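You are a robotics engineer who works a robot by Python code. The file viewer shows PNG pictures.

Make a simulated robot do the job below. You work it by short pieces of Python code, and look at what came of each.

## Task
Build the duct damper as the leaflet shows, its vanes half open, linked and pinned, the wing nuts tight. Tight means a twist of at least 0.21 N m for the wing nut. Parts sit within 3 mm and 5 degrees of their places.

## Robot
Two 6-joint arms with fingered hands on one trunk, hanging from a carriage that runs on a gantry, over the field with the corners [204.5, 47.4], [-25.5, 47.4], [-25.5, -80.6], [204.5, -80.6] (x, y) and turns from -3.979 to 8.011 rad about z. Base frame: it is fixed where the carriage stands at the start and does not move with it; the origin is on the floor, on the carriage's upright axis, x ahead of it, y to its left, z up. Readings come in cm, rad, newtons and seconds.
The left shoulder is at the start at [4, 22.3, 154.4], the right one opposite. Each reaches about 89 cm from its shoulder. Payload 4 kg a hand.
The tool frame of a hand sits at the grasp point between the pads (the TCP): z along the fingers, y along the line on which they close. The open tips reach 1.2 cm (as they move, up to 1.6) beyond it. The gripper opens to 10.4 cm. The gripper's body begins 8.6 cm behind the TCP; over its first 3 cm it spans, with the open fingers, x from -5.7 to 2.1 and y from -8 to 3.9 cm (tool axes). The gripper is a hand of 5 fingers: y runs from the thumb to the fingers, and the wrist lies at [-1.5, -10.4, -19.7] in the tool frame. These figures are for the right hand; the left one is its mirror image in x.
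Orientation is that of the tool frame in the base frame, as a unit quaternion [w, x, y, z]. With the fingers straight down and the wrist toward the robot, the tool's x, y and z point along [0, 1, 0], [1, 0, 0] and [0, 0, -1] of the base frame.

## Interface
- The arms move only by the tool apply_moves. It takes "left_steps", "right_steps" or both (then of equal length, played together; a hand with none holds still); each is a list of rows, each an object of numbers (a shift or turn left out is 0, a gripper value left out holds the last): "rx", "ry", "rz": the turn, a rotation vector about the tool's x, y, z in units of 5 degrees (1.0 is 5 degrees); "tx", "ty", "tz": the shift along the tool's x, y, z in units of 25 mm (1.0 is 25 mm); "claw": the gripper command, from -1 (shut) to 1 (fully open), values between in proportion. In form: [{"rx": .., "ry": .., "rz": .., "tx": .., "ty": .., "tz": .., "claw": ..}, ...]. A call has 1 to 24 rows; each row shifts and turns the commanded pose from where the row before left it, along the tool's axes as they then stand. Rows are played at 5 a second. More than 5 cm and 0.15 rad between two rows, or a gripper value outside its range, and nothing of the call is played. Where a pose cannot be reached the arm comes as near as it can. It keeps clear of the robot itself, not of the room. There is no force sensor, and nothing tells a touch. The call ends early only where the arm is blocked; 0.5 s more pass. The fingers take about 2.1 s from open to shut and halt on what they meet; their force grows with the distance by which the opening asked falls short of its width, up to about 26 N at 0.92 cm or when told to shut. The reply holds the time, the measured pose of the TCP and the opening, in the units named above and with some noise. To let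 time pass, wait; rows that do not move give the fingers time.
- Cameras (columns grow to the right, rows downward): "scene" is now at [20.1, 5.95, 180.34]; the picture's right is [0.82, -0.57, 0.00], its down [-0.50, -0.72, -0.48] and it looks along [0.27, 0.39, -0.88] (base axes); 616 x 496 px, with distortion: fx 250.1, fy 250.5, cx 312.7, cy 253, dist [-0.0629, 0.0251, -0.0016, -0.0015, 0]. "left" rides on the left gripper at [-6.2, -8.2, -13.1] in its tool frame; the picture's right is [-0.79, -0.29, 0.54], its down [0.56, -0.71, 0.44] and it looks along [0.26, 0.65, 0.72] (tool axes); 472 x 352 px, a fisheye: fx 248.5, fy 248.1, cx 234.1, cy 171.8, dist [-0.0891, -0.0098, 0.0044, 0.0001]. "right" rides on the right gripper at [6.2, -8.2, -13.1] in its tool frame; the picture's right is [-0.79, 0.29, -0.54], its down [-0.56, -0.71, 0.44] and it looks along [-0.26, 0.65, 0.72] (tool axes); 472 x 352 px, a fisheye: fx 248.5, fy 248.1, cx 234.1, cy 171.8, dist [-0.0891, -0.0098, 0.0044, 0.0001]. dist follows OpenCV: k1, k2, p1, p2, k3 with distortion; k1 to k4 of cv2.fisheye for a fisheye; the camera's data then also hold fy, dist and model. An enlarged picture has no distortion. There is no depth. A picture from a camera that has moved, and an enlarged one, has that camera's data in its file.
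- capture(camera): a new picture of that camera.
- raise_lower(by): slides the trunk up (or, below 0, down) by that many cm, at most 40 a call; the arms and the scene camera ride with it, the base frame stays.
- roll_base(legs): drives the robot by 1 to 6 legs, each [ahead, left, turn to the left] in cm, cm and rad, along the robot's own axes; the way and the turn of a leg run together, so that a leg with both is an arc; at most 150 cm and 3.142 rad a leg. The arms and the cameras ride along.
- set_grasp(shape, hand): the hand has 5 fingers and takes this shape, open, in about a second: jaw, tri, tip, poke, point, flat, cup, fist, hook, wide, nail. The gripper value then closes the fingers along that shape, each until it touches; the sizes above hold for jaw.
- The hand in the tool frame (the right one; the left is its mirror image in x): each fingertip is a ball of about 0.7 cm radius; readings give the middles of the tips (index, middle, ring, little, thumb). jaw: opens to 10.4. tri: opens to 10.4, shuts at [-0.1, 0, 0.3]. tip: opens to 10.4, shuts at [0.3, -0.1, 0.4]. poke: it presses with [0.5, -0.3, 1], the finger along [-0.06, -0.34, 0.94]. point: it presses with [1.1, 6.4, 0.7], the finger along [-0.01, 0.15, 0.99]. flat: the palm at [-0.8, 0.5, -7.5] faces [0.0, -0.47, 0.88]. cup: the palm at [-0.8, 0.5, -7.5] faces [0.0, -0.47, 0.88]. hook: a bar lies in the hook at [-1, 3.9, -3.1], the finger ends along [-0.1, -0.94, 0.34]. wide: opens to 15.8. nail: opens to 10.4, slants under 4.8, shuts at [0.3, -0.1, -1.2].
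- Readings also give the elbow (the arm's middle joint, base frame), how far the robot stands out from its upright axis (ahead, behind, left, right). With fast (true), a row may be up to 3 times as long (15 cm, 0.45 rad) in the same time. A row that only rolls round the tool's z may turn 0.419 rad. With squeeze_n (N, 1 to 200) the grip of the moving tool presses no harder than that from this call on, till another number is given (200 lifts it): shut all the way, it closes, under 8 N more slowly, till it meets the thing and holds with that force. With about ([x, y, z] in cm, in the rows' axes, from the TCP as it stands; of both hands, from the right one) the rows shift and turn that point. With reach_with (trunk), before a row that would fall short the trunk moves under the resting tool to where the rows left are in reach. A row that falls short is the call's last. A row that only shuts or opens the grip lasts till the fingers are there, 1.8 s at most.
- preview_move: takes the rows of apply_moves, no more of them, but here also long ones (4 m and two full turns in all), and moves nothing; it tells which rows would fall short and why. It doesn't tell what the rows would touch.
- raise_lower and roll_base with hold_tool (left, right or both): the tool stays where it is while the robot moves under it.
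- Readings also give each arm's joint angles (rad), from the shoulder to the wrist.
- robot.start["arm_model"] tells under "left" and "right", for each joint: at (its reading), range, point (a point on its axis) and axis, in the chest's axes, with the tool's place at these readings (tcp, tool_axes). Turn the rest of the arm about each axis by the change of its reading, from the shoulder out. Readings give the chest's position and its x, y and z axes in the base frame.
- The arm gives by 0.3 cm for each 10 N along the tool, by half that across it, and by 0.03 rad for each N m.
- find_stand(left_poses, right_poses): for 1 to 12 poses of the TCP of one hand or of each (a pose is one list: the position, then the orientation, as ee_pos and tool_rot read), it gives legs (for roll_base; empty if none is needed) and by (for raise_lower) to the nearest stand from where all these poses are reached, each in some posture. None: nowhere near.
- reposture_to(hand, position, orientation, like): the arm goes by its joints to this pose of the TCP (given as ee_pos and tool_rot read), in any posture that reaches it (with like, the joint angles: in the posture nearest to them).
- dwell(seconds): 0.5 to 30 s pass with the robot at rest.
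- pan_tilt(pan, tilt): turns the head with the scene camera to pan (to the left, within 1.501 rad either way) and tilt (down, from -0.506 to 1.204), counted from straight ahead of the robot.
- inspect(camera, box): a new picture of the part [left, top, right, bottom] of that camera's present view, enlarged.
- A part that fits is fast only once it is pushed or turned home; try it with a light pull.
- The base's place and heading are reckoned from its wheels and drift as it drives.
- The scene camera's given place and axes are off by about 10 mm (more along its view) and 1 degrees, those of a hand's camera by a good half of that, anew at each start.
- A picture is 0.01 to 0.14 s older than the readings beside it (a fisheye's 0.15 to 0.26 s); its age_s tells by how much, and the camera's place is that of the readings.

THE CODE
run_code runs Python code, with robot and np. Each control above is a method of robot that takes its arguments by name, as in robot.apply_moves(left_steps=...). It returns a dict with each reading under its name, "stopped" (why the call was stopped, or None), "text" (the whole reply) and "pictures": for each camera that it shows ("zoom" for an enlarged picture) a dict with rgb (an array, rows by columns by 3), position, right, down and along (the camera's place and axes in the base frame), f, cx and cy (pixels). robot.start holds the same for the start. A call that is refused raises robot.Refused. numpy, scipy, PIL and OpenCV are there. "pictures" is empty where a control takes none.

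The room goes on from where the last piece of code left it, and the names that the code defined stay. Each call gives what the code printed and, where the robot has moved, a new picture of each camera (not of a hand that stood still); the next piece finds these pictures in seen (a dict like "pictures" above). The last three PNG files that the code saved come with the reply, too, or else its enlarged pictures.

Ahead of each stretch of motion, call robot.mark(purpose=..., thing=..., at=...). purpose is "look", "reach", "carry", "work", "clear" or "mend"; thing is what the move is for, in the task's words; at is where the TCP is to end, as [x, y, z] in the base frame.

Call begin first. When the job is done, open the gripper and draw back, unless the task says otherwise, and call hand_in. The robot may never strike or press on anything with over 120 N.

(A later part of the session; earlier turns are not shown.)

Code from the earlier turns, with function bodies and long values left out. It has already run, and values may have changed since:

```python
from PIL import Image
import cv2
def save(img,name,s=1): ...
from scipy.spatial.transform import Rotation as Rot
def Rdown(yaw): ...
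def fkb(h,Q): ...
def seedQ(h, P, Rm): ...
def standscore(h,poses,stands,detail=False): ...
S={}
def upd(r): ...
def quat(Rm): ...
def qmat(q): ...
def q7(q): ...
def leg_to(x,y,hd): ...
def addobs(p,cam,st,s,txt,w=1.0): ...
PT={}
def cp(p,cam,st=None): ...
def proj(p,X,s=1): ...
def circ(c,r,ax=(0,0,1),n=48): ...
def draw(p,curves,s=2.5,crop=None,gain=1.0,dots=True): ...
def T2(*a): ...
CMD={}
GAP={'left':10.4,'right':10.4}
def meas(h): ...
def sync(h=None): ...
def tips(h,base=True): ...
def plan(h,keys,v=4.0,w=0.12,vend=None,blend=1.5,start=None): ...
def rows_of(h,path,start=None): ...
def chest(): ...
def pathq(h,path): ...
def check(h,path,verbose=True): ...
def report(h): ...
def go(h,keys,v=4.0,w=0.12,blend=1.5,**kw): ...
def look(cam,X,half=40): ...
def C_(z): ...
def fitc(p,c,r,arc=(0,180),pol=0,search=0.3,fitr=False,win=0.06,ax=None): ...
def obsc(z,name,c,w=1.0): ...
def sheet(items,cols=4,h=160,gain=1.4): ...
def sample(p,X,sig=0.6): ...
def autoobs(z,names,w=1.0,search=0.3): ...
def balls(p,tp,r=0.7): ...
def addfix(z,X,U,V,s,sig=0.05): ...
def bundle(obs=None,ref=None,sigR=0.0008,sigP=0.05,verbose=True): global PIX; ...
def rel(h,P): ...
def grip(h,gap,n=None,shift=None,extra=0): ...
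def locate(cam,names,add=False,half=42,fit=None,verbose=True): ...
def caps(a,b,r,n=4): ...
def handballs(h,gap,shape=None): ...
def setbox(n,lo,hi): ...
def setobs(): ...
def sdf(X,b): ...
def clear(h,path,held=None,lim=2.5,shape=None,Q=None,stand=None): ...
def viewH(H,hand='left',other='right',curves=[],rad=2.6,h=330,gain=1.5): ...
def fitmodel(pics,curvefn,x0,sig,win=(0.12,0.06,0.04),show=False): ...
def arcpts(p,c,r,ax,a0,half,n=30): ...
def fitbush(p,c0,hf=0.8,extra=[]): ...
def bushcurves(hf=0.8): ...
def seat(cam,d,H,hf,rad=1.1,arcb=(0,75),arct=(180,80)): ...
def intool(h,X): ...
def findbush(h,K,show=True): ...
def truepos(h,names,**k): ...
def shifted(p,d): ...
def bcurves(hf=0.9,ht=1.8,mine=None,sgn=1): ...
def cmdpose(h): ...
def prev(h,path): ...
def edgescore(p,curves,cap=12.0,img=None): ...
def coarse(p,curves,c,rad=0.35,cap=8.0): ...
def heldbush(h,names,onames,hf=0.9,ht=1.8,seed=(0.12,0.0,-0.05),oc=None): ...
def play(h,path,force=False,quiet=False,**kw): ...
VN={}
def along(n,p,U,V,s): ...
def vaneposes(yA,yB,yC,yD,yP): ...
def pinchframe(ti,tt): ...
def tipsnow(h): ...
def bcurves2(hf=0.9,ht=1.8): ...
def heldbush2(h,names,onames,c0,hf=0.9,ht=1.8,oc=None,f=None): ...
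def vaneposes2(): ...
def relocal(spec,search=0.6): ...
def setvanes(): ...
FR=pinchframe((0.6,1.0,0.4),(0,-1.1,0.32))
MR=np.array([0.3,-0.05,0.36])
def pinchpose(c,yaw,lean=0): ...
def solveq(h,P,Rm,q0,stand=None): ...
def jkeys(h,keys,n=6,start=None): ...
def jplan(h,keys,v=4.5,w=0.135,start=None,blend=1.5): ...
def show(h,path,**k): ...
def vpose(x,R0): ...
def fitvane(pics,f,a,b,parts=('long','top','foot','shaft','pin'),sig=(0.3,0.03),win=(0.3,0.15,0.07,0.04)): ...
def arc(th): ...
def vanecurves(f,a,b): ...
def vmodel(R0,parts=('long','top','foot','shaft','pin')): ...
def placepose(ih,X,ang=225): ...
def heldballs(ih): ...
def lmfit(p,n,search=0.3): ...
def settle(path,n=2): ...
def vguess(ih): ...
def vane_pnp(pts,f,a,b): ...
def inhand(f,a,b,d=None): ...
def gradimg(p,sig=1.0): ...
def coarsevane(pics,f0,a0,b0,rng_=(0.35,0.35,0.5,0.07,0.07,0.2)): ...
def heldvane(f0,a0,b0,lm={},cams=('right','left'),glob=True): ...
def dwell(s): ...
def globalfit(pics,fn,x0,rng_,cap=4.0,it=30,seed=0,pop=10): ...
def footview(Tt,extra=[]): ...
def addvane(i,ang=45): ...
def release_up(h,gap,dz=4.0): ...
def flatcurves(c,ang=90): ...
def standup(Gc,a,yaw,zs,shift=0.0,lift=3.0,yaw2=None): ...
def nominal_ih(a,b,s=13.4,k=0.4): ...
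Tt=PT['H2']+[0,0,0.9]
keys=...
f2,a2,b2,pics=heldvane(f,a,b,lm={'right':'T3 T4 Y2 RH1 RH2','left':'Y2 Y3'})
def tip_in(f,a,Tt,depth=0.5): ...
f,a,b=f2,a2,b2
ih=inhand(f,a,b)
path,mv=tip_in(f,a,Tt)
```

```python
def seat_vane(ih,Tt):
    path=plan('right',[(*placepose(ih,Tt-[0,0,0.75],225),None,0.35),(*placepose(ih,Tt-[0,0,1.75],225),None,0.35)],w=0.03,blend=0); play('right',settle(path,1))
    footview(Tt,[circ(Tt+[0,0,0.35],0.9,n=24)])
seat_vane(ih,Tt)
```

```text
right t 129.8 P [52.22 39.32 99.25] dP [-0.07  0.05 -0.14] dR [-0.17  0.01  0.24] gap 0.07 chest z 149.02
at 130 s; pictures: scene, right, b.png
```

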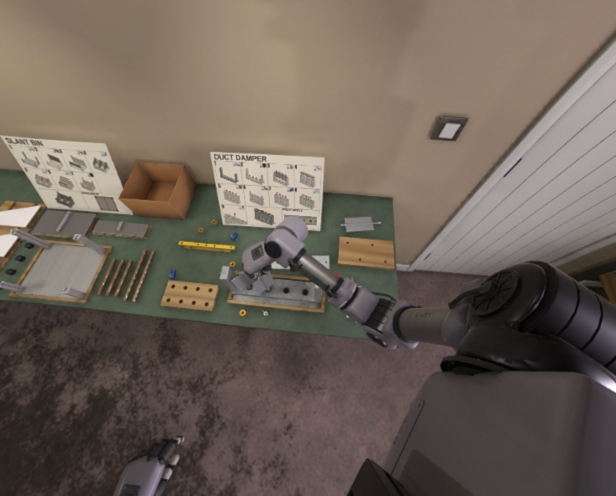

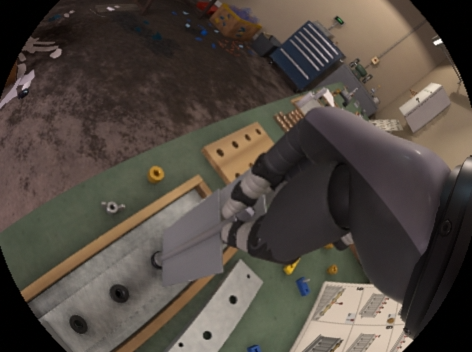

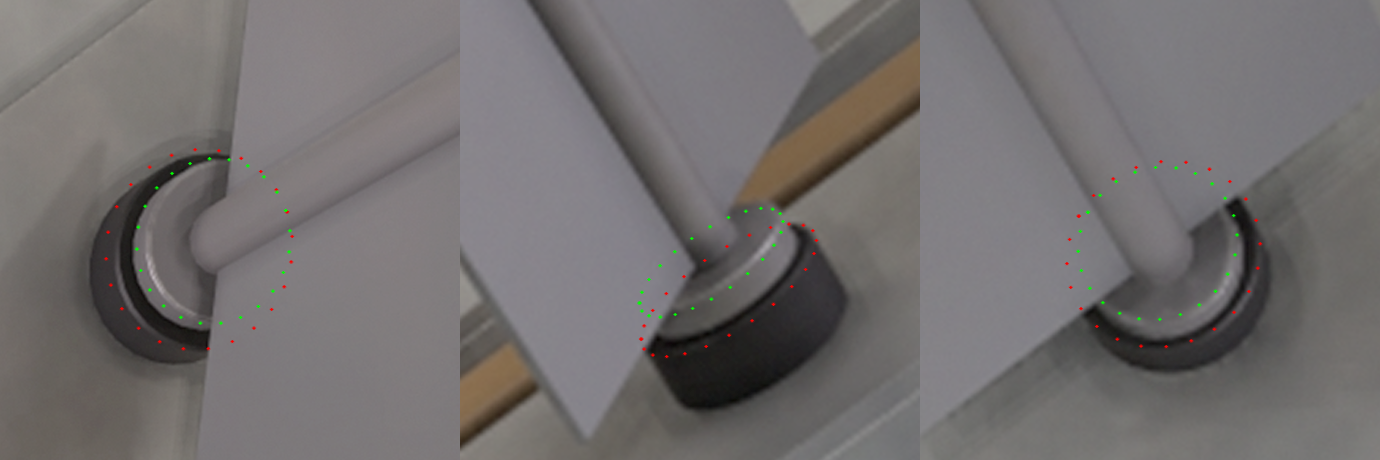

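```python
v=VN['A']; Gc=v['f']+13.3*v['a']; Gc[2]=82.65; yV=np.degrees(np.arctan2(v['a'][1],v['a'][0]))+90; G,Rg=pinchpose(Gc,yV); print(Gc,yV)
robot.mark(purpose='clear',thing='vane 2',at=[52.4,39.4,104])
P,Rm=CMD['right']; play('right',release_up('right',3.0),quiet=True); addvane(2)
robot.mark(purpose='reach',thing='vane 3',at=[float(a) for a in G])
path=settle(jplan('right',[(P+[0.5,0.5,5.5],None,None,3),((66,52,103),Rdown(175),None,None,1),(G+[-1,-1,7],Rg,2.4,None,1),(G+[0,0,2.6],None,None,2.5),(G+[0,0,1.6],None,None,0.6)]),2)
show('right',path,lim=2.5); play('right',path)
T,d=truepos('right','B1 B2 RH4'); z2=look('right',Gc-3*v['a'],110)
fB,aB,bB=fitvane([shifted(C_(z2),d),C_(look('scene',Gc-6*v['a'],30))],v['f'],v['a'],v['b'],('long','top','foot','shaft'),sig=(0.1,0.01)); print(fB+13.3*aB,Gc)
save(draw(shifted(C_(z2),d),vanecurves(fB,aB,bB),1.5),'a.png')
```

```text
[93.33 73.24 82.65] 100.8961065553122
rows 24 err 0.01 margins [0.92 0.23 0.6  2.15 0.55 1.64] min|q6| 0.51 max dq [0.07 0.13 0.14 0.07 0.09 0.17] end q [-0.06  0.6   0.83 -0.09 -0.51  1.34]
clear {'fingers-shaft2': (1.6, 0), 'thumb-shaft2': (1.6, 0), 'fingers-bench': (1.6, 21), 'thumb-bench': (1.5, 21)}
['every row is in reach']
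[[52.6, 39.5, 103.2], [60.3, 47.0, 102.8], [67.8, 54.0, 101.2], [72.7, 58.9, 97.1], [78.9, 63.9, 93.6], [86.7, 69.0, 91.0], [93.2, 72.8, 87.5], [93.6, 73.2, 84.6]]
right t 137.0 P [93.55 73.18 84.65] dP [-0.08 -0.07  0.04] dR [ 0.13 -0.15  0.  ] gap 2.42 chest z 149.02
poor RH4 0.069 0.4
locate right [-0.13 -0.16  0.11] sd [0.01 0.02 0.04] res {'B1': 0.007, 'B2': 0.011}
true [93.42 73.02 84.76] true-cmd [-0.21 -0.23  0.15]
vane f [80.22 70.69 82.94] a [0.981, 0.192, -0.039] b [0.192, -0.981, -0.004] sd [0.01 0.01 0.01] [0.12 0.12 0.06] 0.53
[93.27 73.24 82.43] [93.33 73.24 82.65]
at 137 s; pictures: scene, right, a.png
```

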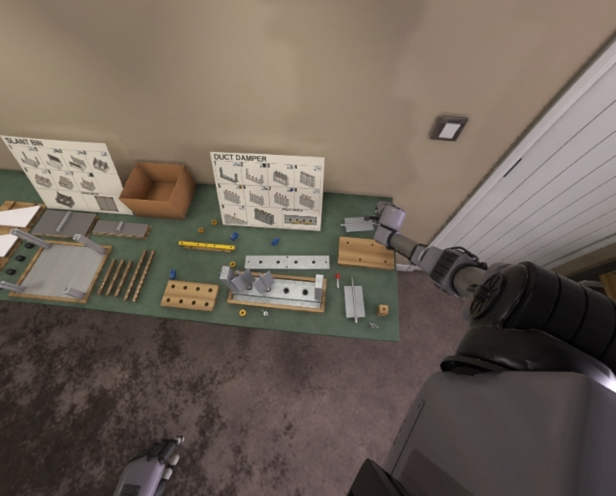

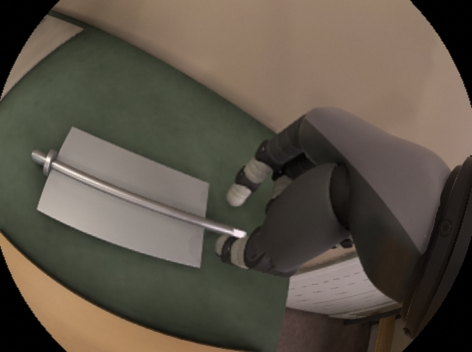

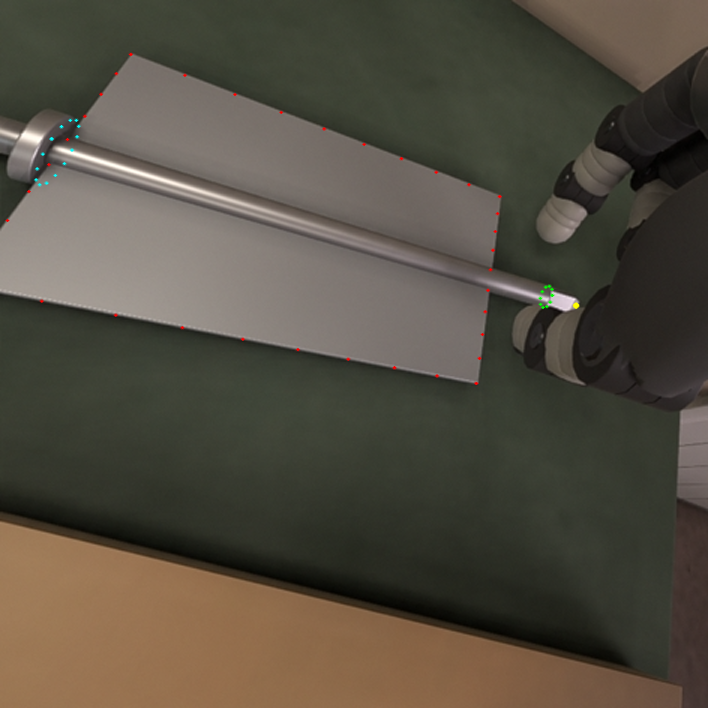

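```python
e=T-CMD['right'][0]
Gc=fB+13.3*aB; Gc[2]=82.66; G,Rg=pinchpose(Gc-e,yV)
go('right',[(G+[0,0,0.7],Rg,1.7,0.8),(G,None,None,0.35)],blend=0)
grip('right',0,5)
T2,d=truepos('right','B1 B2'); z=look('right',Gc,45); save(draw(C_(z),balls(C_(z),tips('right')[[0,4]]),1.2,gain=1.2),'b.png')
z2=look('right',Gc-3*v['a'],110); f3,a3,b3=fitvane([shifted(C_(z2),d)],fB,aB,bB,('long','top','foot'),sig=(0.15,0.015)); X=f3+13.3*a3; print('shaft',X,'pinch centre',T2+Rg@MR)
```

```text
right t 138.3 P [93.74 73.68 83.02] dP [-0.04  0.2   0.15] dR [ 0.02 -0.14  0.  ] gap 1.66 chest z 149.02
right t 139.1 P [93.77 73.8  83.19] dP [-0.01  0.32  0.32] dR [ 0.25 -0.16  0.12] gap 0.62 chest z 148.98
[[0.61, 0.63, 0.46], [-0.93, -0.42, -4.75], [-2.6, -0.68, -5.53], [-4.27, -1.01, -6.2], [0.0, -1.14, 0.16]]
poor B1 0.041 0.5333333333333333
locate right [-0.25 -0.09 -0.07] sd [0.04 0.03 0.09] res {'B2': 0.009}
true [93.52 73.71 83.12] true-cmd [-0.25  0.23  0.25]
vane f [79.98 70.71 82.71] a [0.977, 0.21, -0.028] b [0.211, -0.977, 0.031] sd [0.01 0.01 0.02] [0.14 0.2  0.09] 0.16
shaft [92.98 73.51 82.35] pinch centre [93.22 73.7  82.76]
at 139 s; pictures: scene, right, b.png
```

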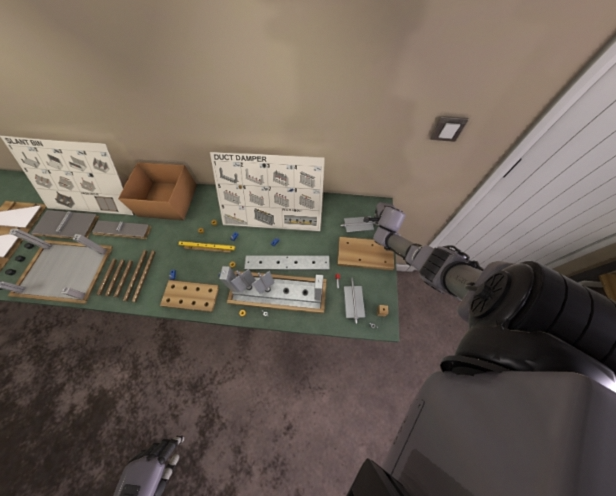

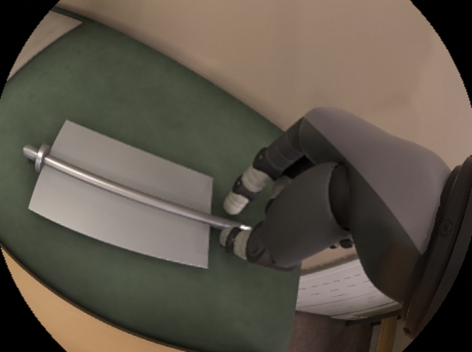

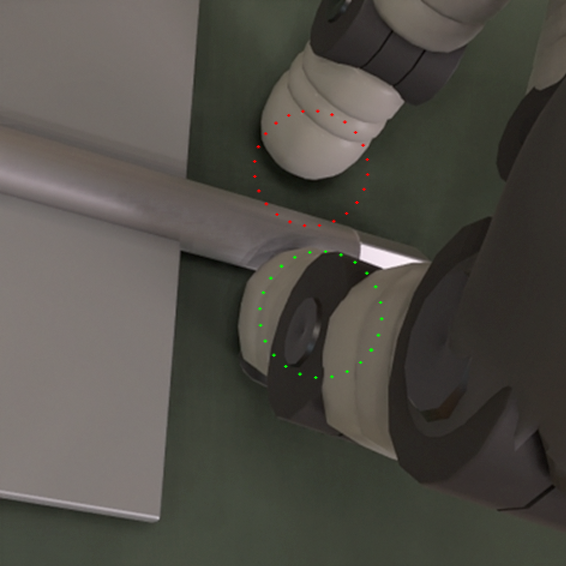

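```python
P,Rm=CMD['right']; play('right',settle([(P+[0,0,0.2],Rm,None)],3)); print(S['right_fingertips'])
z=look('right',Gc,45); save(draw(C_(z),balls(C_(z),tips('right')[[0,4]]),1.2,gain=1.2),'b.png')
def shaft_in_tool(f0,a0,b0):
    z2=look('right',f0+10*a0,110); P,Rm=meas('right'); f3,a3,b3=fitvane([C_(z2)],f0,a0,b0,('long','top','foot'),sig=(0.2,0.02)); c=P+Rm@MR; s=(c-f3)@a3; print('pinch at s',s.round(2),'pinch centre off the axis',c-f3-s*a3); return f3,a3,b3
f3,a3,b3=shaft_in_tool(f3-d,a3,b3)
```

```text
right t 140.1 P [93.51 73.67 83.23] dP [-0.27  0.19  0.16] dR [ 0.25 -0.04  0.  ] gap 0.22 chest z 148.98
[[0.56, 0.38, 0.45], [-1.03, -0.39, -5.47], [-2.57, -0.78, -6.23], [-4.25, -0.93, -6.82], [0.05, -1.05, 0.24]]
vane f [80.3  70.74 82.82] a [0.979, 0.2, -0.028] b [0.201, -0.98, 0.014] sd [0.01 0.01 0.02] [0.15 0.2  0.09] 0.17
pinch at s 13.22 pinch centre off the axis [-0.04  0.28  0.42]
at 140 s; pictures: scene, right, b.png
```

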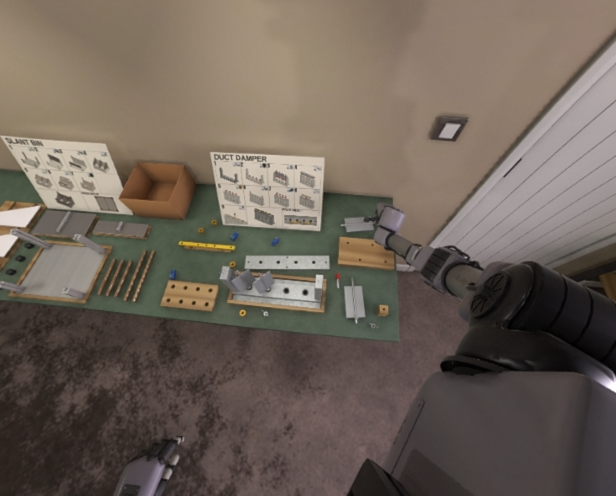

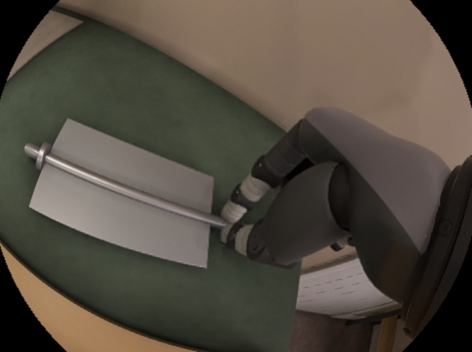

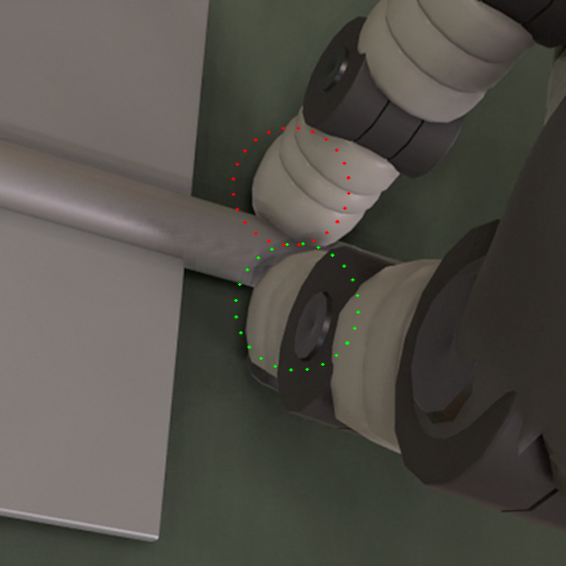

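```python
robot.mark(purpose='mend',thing='vane 3, new grip with the nails',at=[93.6,73.3,82.2])
P,Rm=CMD['right']; play('right',[(P+[0,0,0.3],Rm,2.0),(P+[0,0,1.4],Rm,2.0)],quiet=True)
upd(robot.set_grasp(shape='nail',hand='right')); GAP['right']=10.4; print(S['right_fingertips'])
P,Rm=CMD['right']; P=P+[-0.05,-0.25,-0.6]
play('right',settle([(P,Rm,1.9)],3)); print(S['right_fingertips'])
tp=tips('right'); z=look('right',tp[[0,4]].mean(0),45); zl_=look('left',tp[[0,4]].mean(0),14); zs=look('scene',tp[[0,4]].mean(0),20)
save(np.hstack([draw(C_(z),balls(C_(z),tp[[0,4]]),1.4,gain=1.3),sheet([(C_(zl_),balls(C_(zl_),tp[[0,4]]),tp[[0,4]].mean(0),4)],1,330)[:661].repeat(1,0) if False else cv2.resize(sheet([(C_(zl_),balls(C_(zl_),tp[[0,4]]),tp[[0,4]].mean(0),4)],1,330),(661,661))]),'a.png')
```

```text
[[1.06, 5.64, 0.29], [-1.02, -0.38, -4.68], [-2.58, -0.76, -5.47], [-4.19, -1.02, -6.17], [0.01, -5.92, 0.2]]
right t 143.2 P [93.66 73.34 83.81] dP [-0.07  0.11 -0.06] dR [ 0.01 -0.26  0.  ] gap 4.05 chest z 149.08
[[0.83, 2.67, -1.13], [-1.02, -0.38, -4.68], [-2.58, -0.76, -5.47], [-4.19, -1.02, -6.17], [0.01, -2.97, -1.29]]
at 144 s; pictures: scene, right, a.png
```

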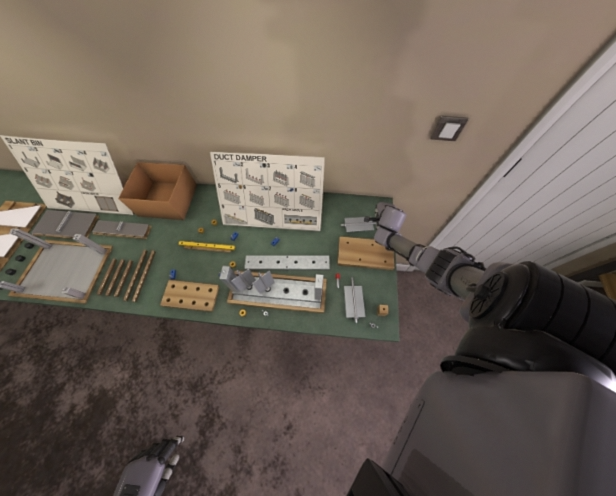

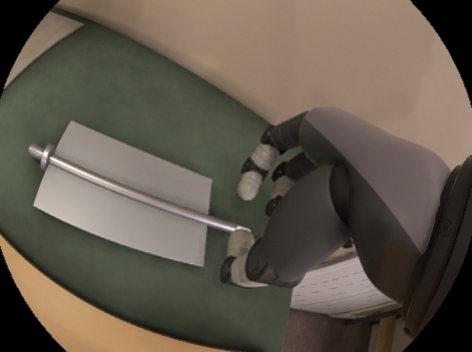

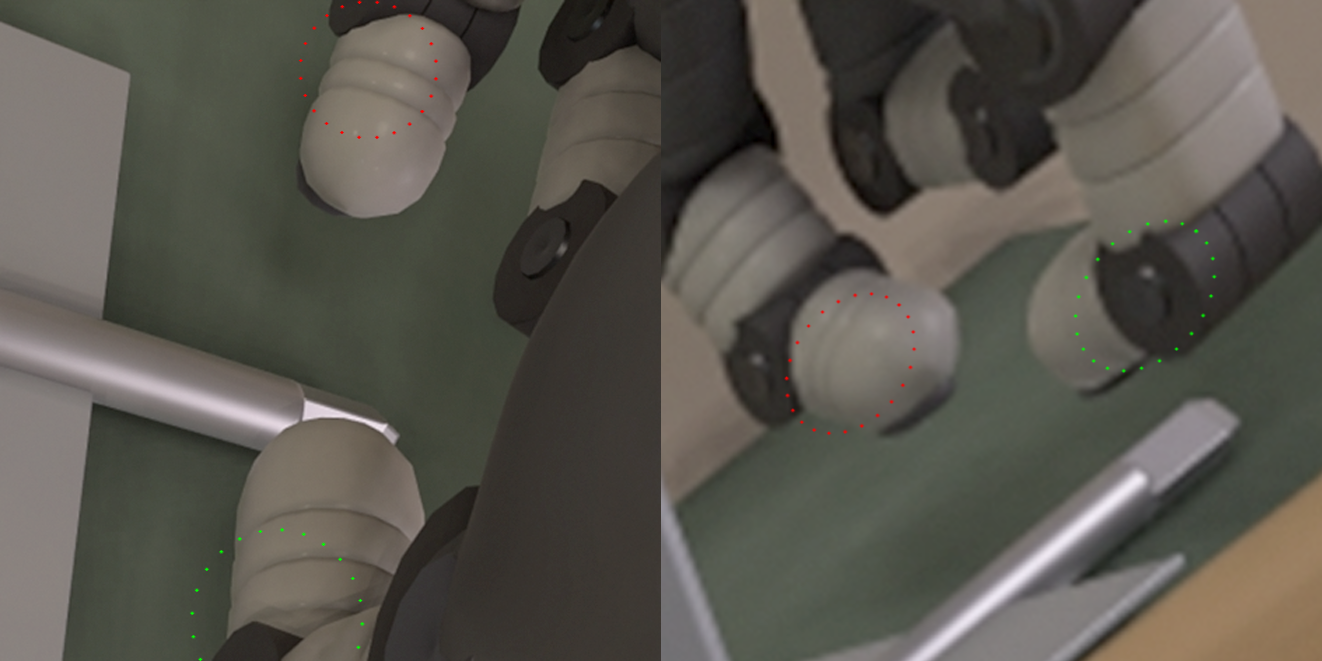

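```python
MT=MR.copy(); MN=np.array([0.32,-0.1,-1.2]); MR=MN
f3,a3,b3=shaft_in_tool(f3,a3,b3); X=f3+13.25*a3-(meas('right')[0]-CMD['right'][0]); print(X)
G,Rg=pinchpose([X[0],X[1],83.25],yV)
play('right',settle(plan('right',[(G,Rg,None,0.6)],blend=0),2)); print(S['right_fingertips'])
f3,a3,b3=shaft_in_tool(f3,a3,b3)
def pinchview():
    tp=tips('right'); m=tp[[0,4]].mean(0); z=look('right',m,45); zl_=look('left',m,14)
    save(np.hstack([sheet([(C_(z),balls(C_(z),tp[[0,4]]),m,3)],1,300,1.3),sheet([(C_(zl_),balls(C_(zl_),tp[[0,4]]),m,4)],1,300)]),'a.png')
pinchview()
```

```text
vane f [80.38 70.8  82.89] a [0.982, 0.187, -0.027] b [0.187, -0.982, 0.008] sd [0.01 0.01 0.02] [0.15 0.21 0.09] 0.18
pinch at s 13.12 pinch centre off the axis [ 0.07 -0.02  2.47]
[93.46 73.16 82.59]
right t 145.2 P [93.8  73.34 82.05] dP [ 0.02  0.06 -0.  ] dR [ 0.01 -0.26  0.  ] gap 1.93 chest z 149.08
[[0.73, 1.57, -1.12], [-1.02, -0.38, -4.68], [-2.69, -0.65, -5.61], [-4.17, -0.98, -6.09], [0.17, -1.83, -1.32]]
vane f [80.42 70.79 82.85] a [0.982, 0.187, -0.027] b [0.187, -0.982, 0.008] sd [0.01 0.01 0.02] [0.13 0.19 0.1 ] 0.14
pinch at s 13.27 pinch centre off the axis [ 0.03 -0.05  0.75]
at 145 s; pictures: scene, right, a.png
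```

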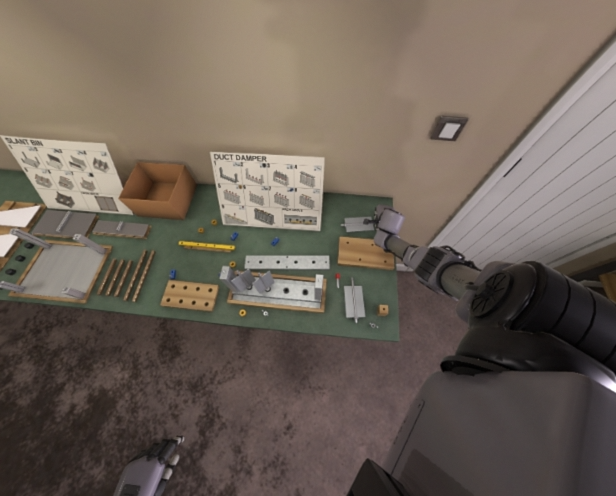

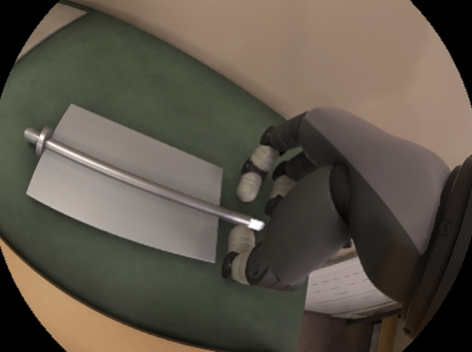

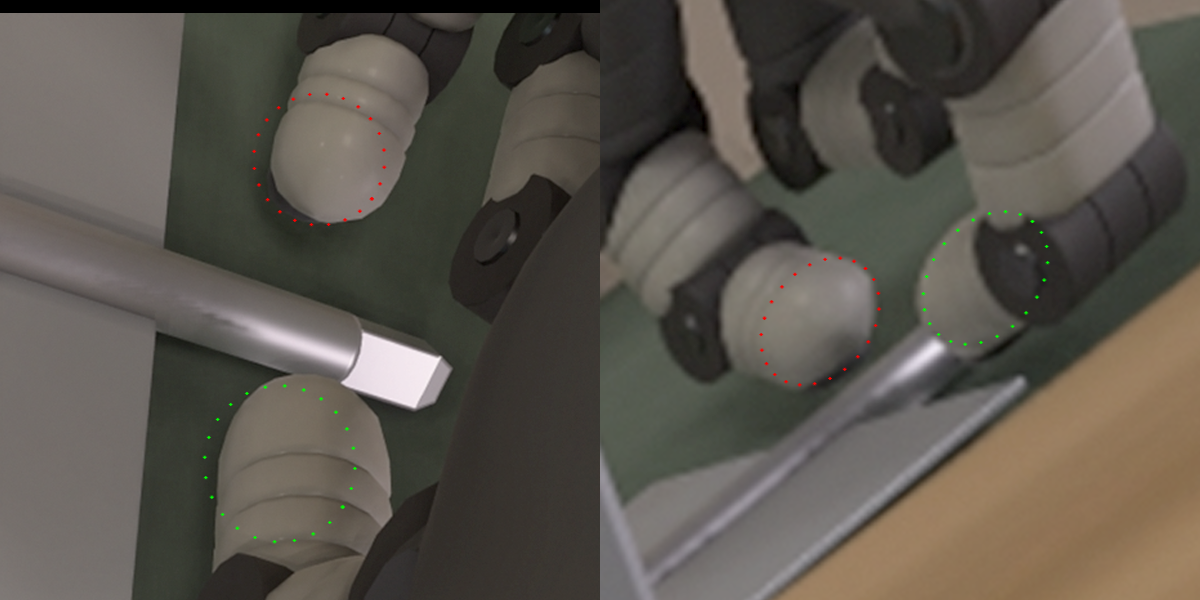

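```python
P,Rm=CMD['right']; P=P+[0,0,-0.42]
play('right',[(P+[0,0,0.15],Rm,None),(P,Rm,None),(P,Rm,0),(P,Rm,0),(P,Rm,0)],squeeze_n=5); print(S['right_fingertips'])
f3,a3,b3=shaft_in_tool(f3,a3,b3); pinchview()
```

```text
right t 147.6 P [93.81 73.42 81.67] dP [0.03 0.14 0.04] dR [ 0.01 -0.26  0.  ] gap 0.12 chest z 149.08
[[0.65, 0.6, -1.08], [-1.01, -0.32, -5.27], [-2.59, -0.63, -6.19], [-4.18, -0.89, -6.63], [0.01, -1.09, -1.3]]
vane f [80.39 70.79 82.68] a [0.983, 0.183, -0.033] b [0.185, -0.98, 0.073] sd [0.03 0.02 0.03] [0.29 0.23 0.12] 0.08
pinch at s 13.33 pinch centre off the axis [0.01 0.08 0.62]
at 148 s; pictures: scene, right, a.png
```

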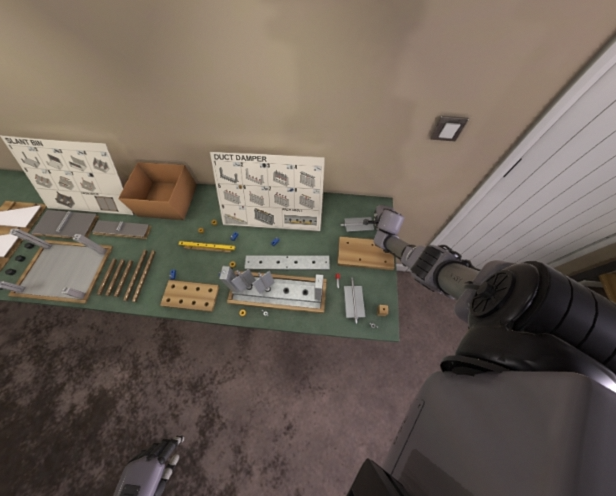

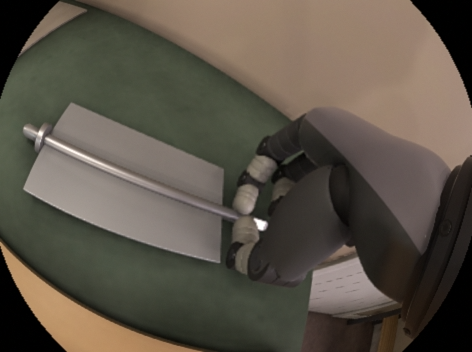

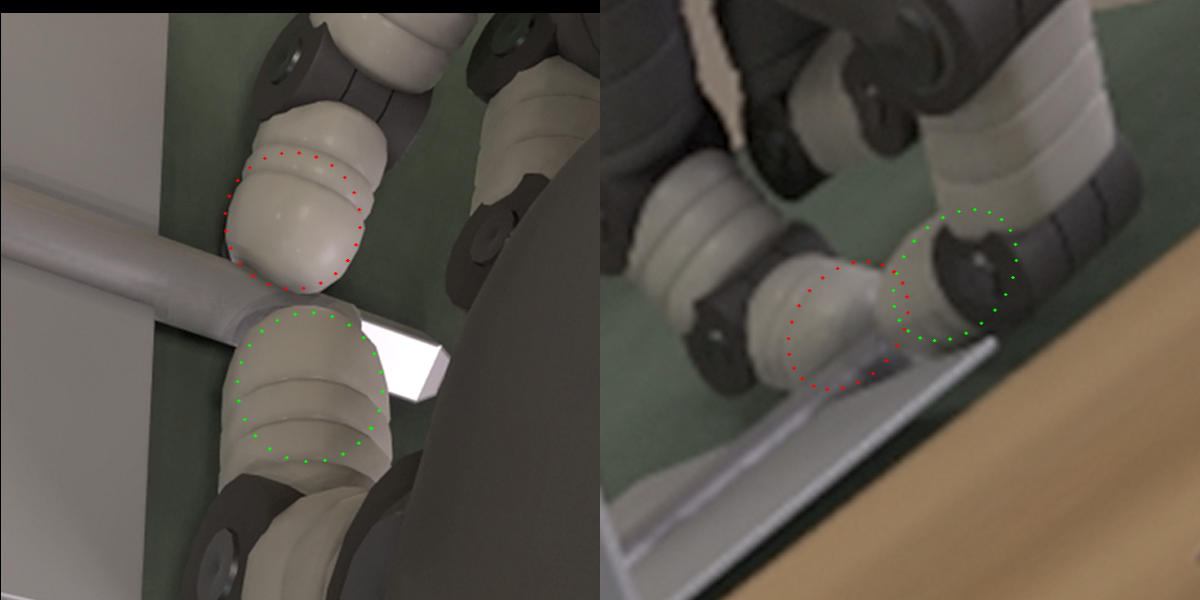

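```python
robot.mark(purpose='carry',thing='vane 3',at=[59.5,39.2,97.8])
P,Rm=CMD['right']; Gc=P+Rm@MR; aA=a3.copy()
su=standup(Gc,aA,yV,82.0+0.5,0.0,lift=3.0)
play('right',settle(su[:2],2)); print(S['right_fingertips'])
c=CMD['right'][0]+CMD['right'][1]@MR; a_=(c-[0,0,.55]-f3); a_/=np.linalg.norm(a_); f4,a4,b4=shaft_in_tool(f3,a_,b3); pinchview()
```

```text
right t 148.5 P [93.82 73.45 82.94] dP [0.05 0.18 0.04] dR [ 0.01 -0.26  0.  ] gap 0.14 chest z 149.08
[[0.6, 0.58, -1.19], [-0.96, -0.28, -5.75], [-2.6, -0.55, -6.3], [-4.23, -0.76, -6.95], [0.01, -1.09, -1.3]]
vane f [80.44 70.85 82.83] a [0.981, 0.185, 0.063] b [0.196, -0.981, 0.005] sd [0.01 0.01 0.02] [0.15 0.22 0.12] 0.19
pinch at s 13.35 pinch centre off the axis [-0.03  0.02  0.46]
at 149 s; pictures: scene, right, a.png
```

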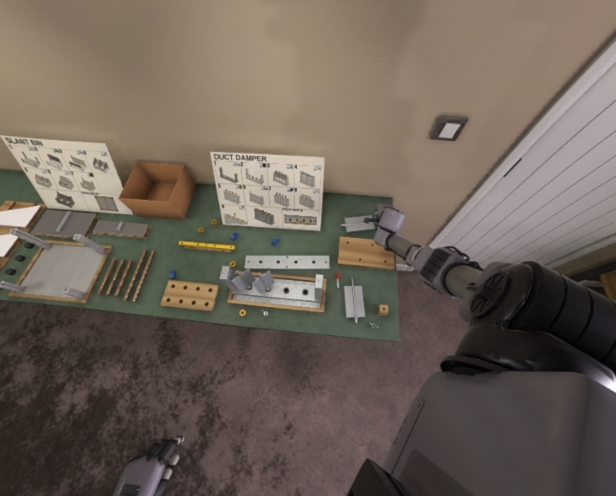

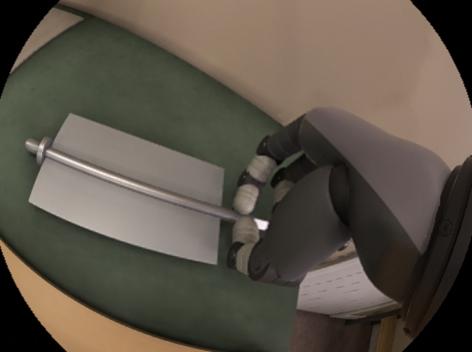

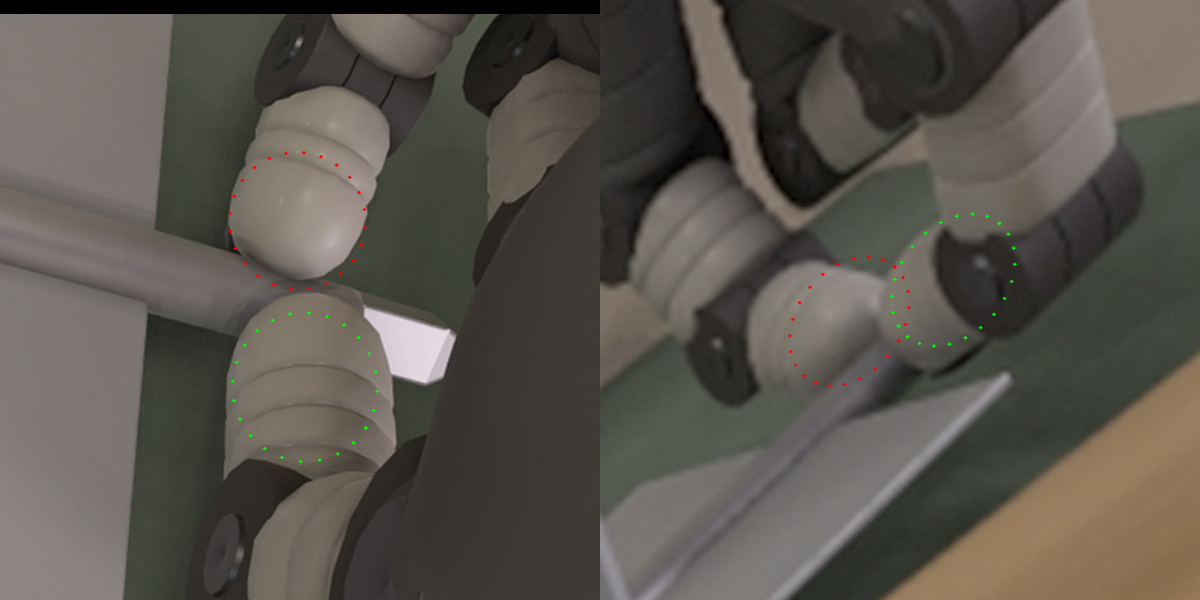

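```python
play('right',settle(su[2:8],2)); print(S['right_fingertips'])
c=CMD['right'][0]+CMD['right'][1]@MR; ft=f3-2.15*a3; ft[2]=82.25; a_=c-ft; a_/=np.linalg.norm(a_); a_=Rot.from_rotvec(-0.03*np.cross(a_*[1,1,0],[0,0,1])/np.linalg.norm(a_[:2])).apply(a_)
f4,a4,b4,pics=heldvane(ft+2.15*a_,a_,b3-a_*(a_@b3),cams=('right',)); im=np.array(Image.open('a.png')); save(im,'b.png'); pinchview()
```

```text
right t 150.2 P [90.14 72.55 91.84] dP [ 0.29  0.   -0.12] dR [ 0.13 -0.26  0.  ] gap 0.15 chest z 149.08
[[0.6, 0.58, -1.19], [-0.96, -0.28, -5.75], [-2.6, -0.55, -6.3], [-4.23, -0.76, -6.95], [0.01, -1.09, -1.3]]
coarse score 0.8
vane f [79.72 70.6  83.68] a [0.734, 0.136, 0.665] b [0.24, -0.967, -0.068] sd [0.01 0.01 0.04] [0.15 0.18 0.08] 0.06
tilt deg [42.07  7.79] blade angle 284.0 foot tip [78.15 70.3  82.25] pinch at s 13.76 off axis [-0.29 -0.03  0.33]
at 150 s; pictures: scene, right, b.png, a.png
```

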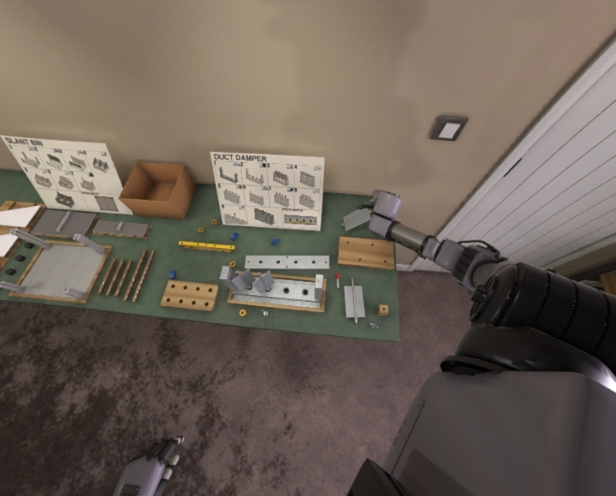

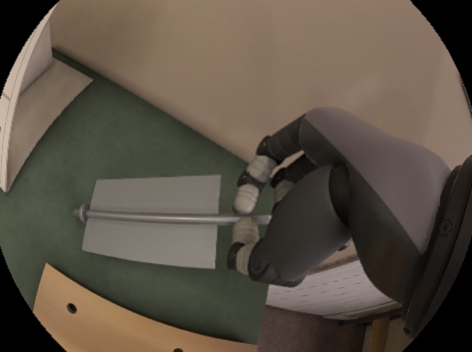

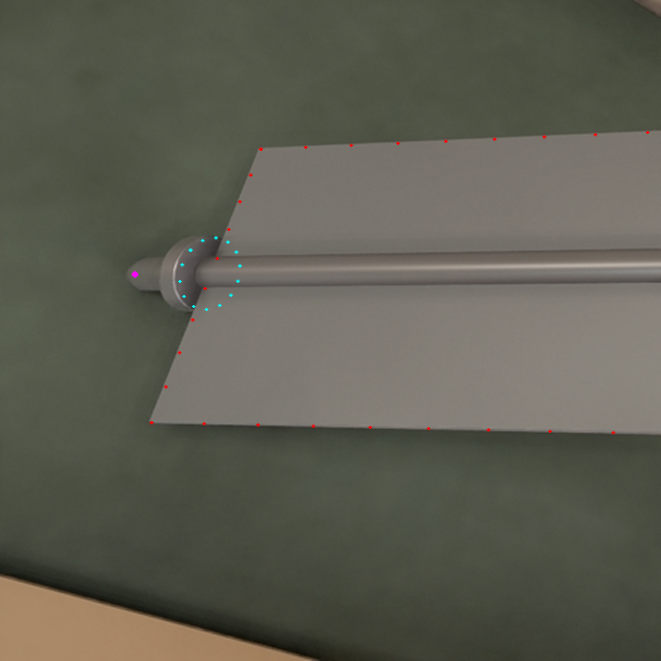

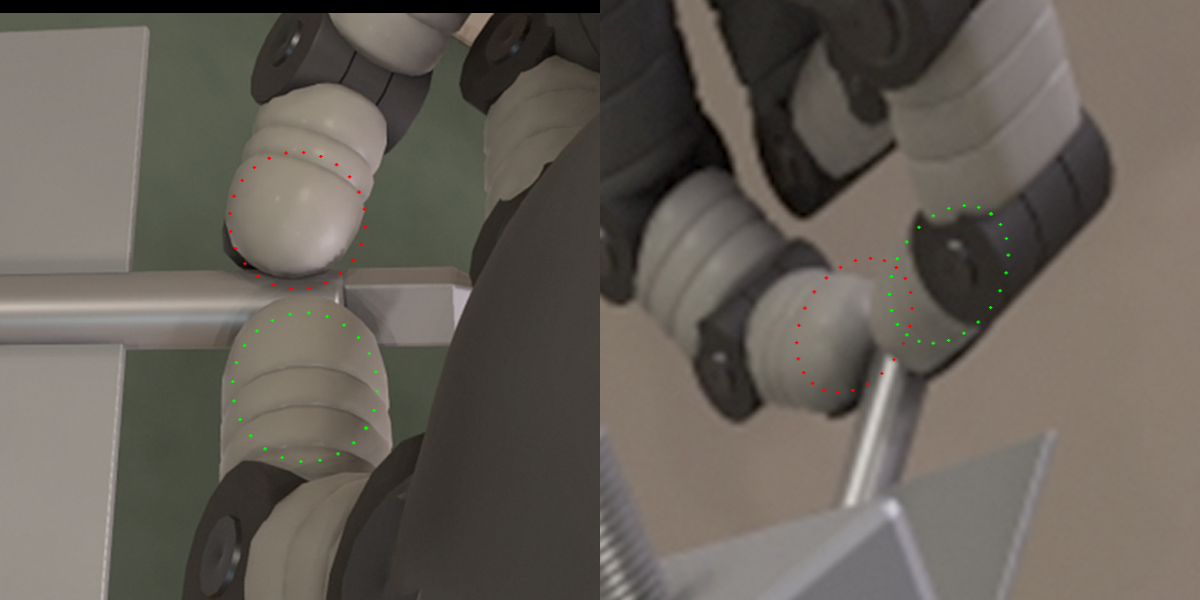

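```python
play('right',settle(su[8:],2)); print(S['right_fingertips'])
P,Rm=CMD['right']; c=P+Rm@MR
f,a,b,pics=heldvane(c-[0.3,0,14.0],np.array([0.03,0,1.]),(Rm@FR)[:,1],cams=('right',)); im=np.array(Image.open('a.png')); save(im,'b.png'); pinchview()
```

```text
right t 153.2 P [78.82 70.57 99.74] dP [ 0.22  0.12 -0.06] dR [ 0.01 -0.26  0.  ] gap 0.0 chest z 149.08
[[0.59, 0.23, -1.35], [-0.96, -0.28, -5.75], [-2.6, -0.55, -6.3], [-4.35, -0.86, -7.08], [0.0, -0.66, -1.24]]
coarse score 0.54
vane f [78.65 71.31 87.82] a [-0.02, -0.071, 0.998] b [-0.285, 0.957, 0.056] sd [0.02 0.02 0.07] [0.13 0.11 0.17] 0.22
tilt deg [-1.14 -4.05] blade angle 106.6 foot tip [78.69 71.46 85.68] pinch at s 13.22 off axis [-0.1  -0.04 -0.02]
at 153 s; pictures: scene, right, b.png, a.png
```

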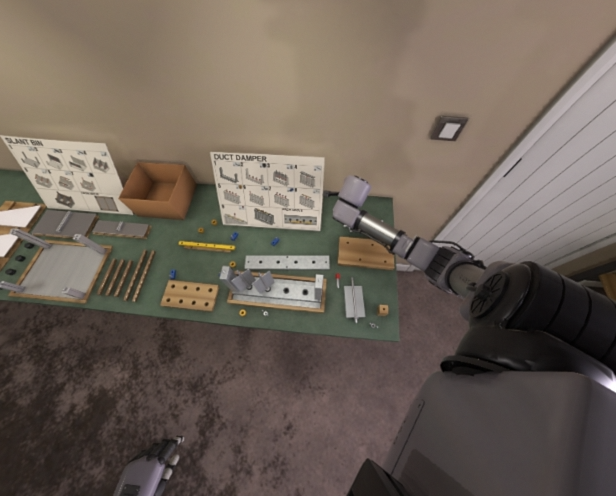

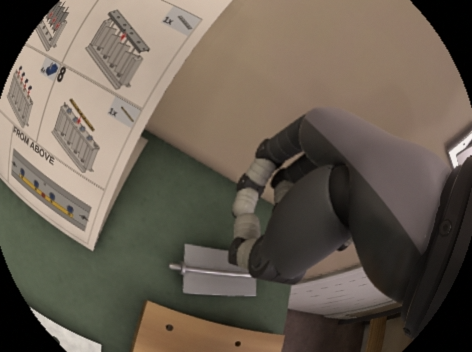

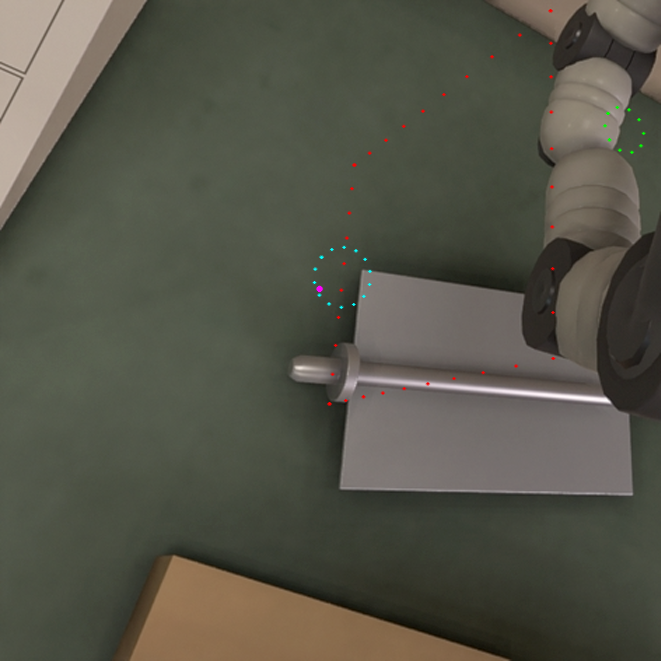

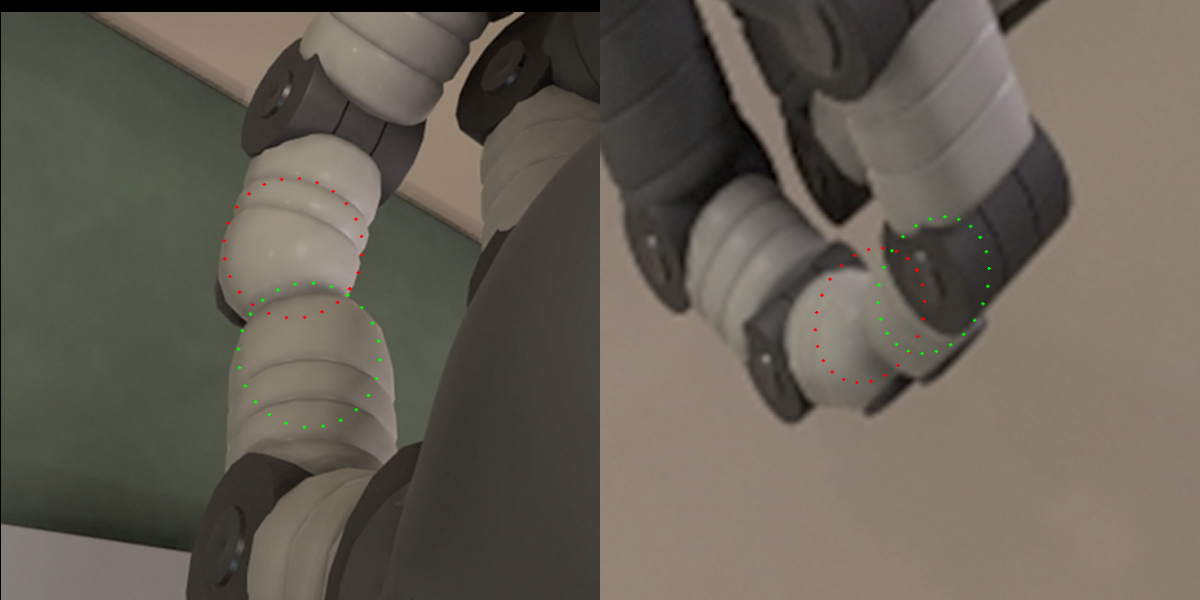

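```python
import inspect as _i
r=robot.capture(camera='scene'); save(r['pictures']['scene']['rgb'],'s.png')
r=robot.capture(camera='right'); save(r['pictures']['right']['rgb'],'r.png')
print(VN)
```

```text
{'A': {'f': array([80.27, 70.72, 82.83]), 't': array([91.96, 72.97, 82.43]), 'a': array([ 0.98,  0.19, -0.03]), 'b': array([ 0.19, -0.98, -0.  ])}, 'B': {'f': array([73.49, 54.67, 84.09]), 't': array([78.76, 65.29, 84.42]), 'a': array([0.44, 0.9 , 0.03]), 'b': array([ 0.9 , -0.44, -0.  ])}, 'C': {'f': array([91.16, 44.59, 82.75]), 't': array([101.84,  39.38,  82.3 ]), 'a': array([ 0.9 , -0.44, -0.04]), 'b': array([-0.44, -0.9 , -0.  ])}, 'D': {'f': array([85.64, 32.2 , 82.79]), 't': array([84.24, 43.99, 82.46]), 'a': array([-0.12,  0.99, -0.03]), 'b': array([0.99, 0.12, 0.  ])}}
at 153 s; pictures: s.png, r.png
```

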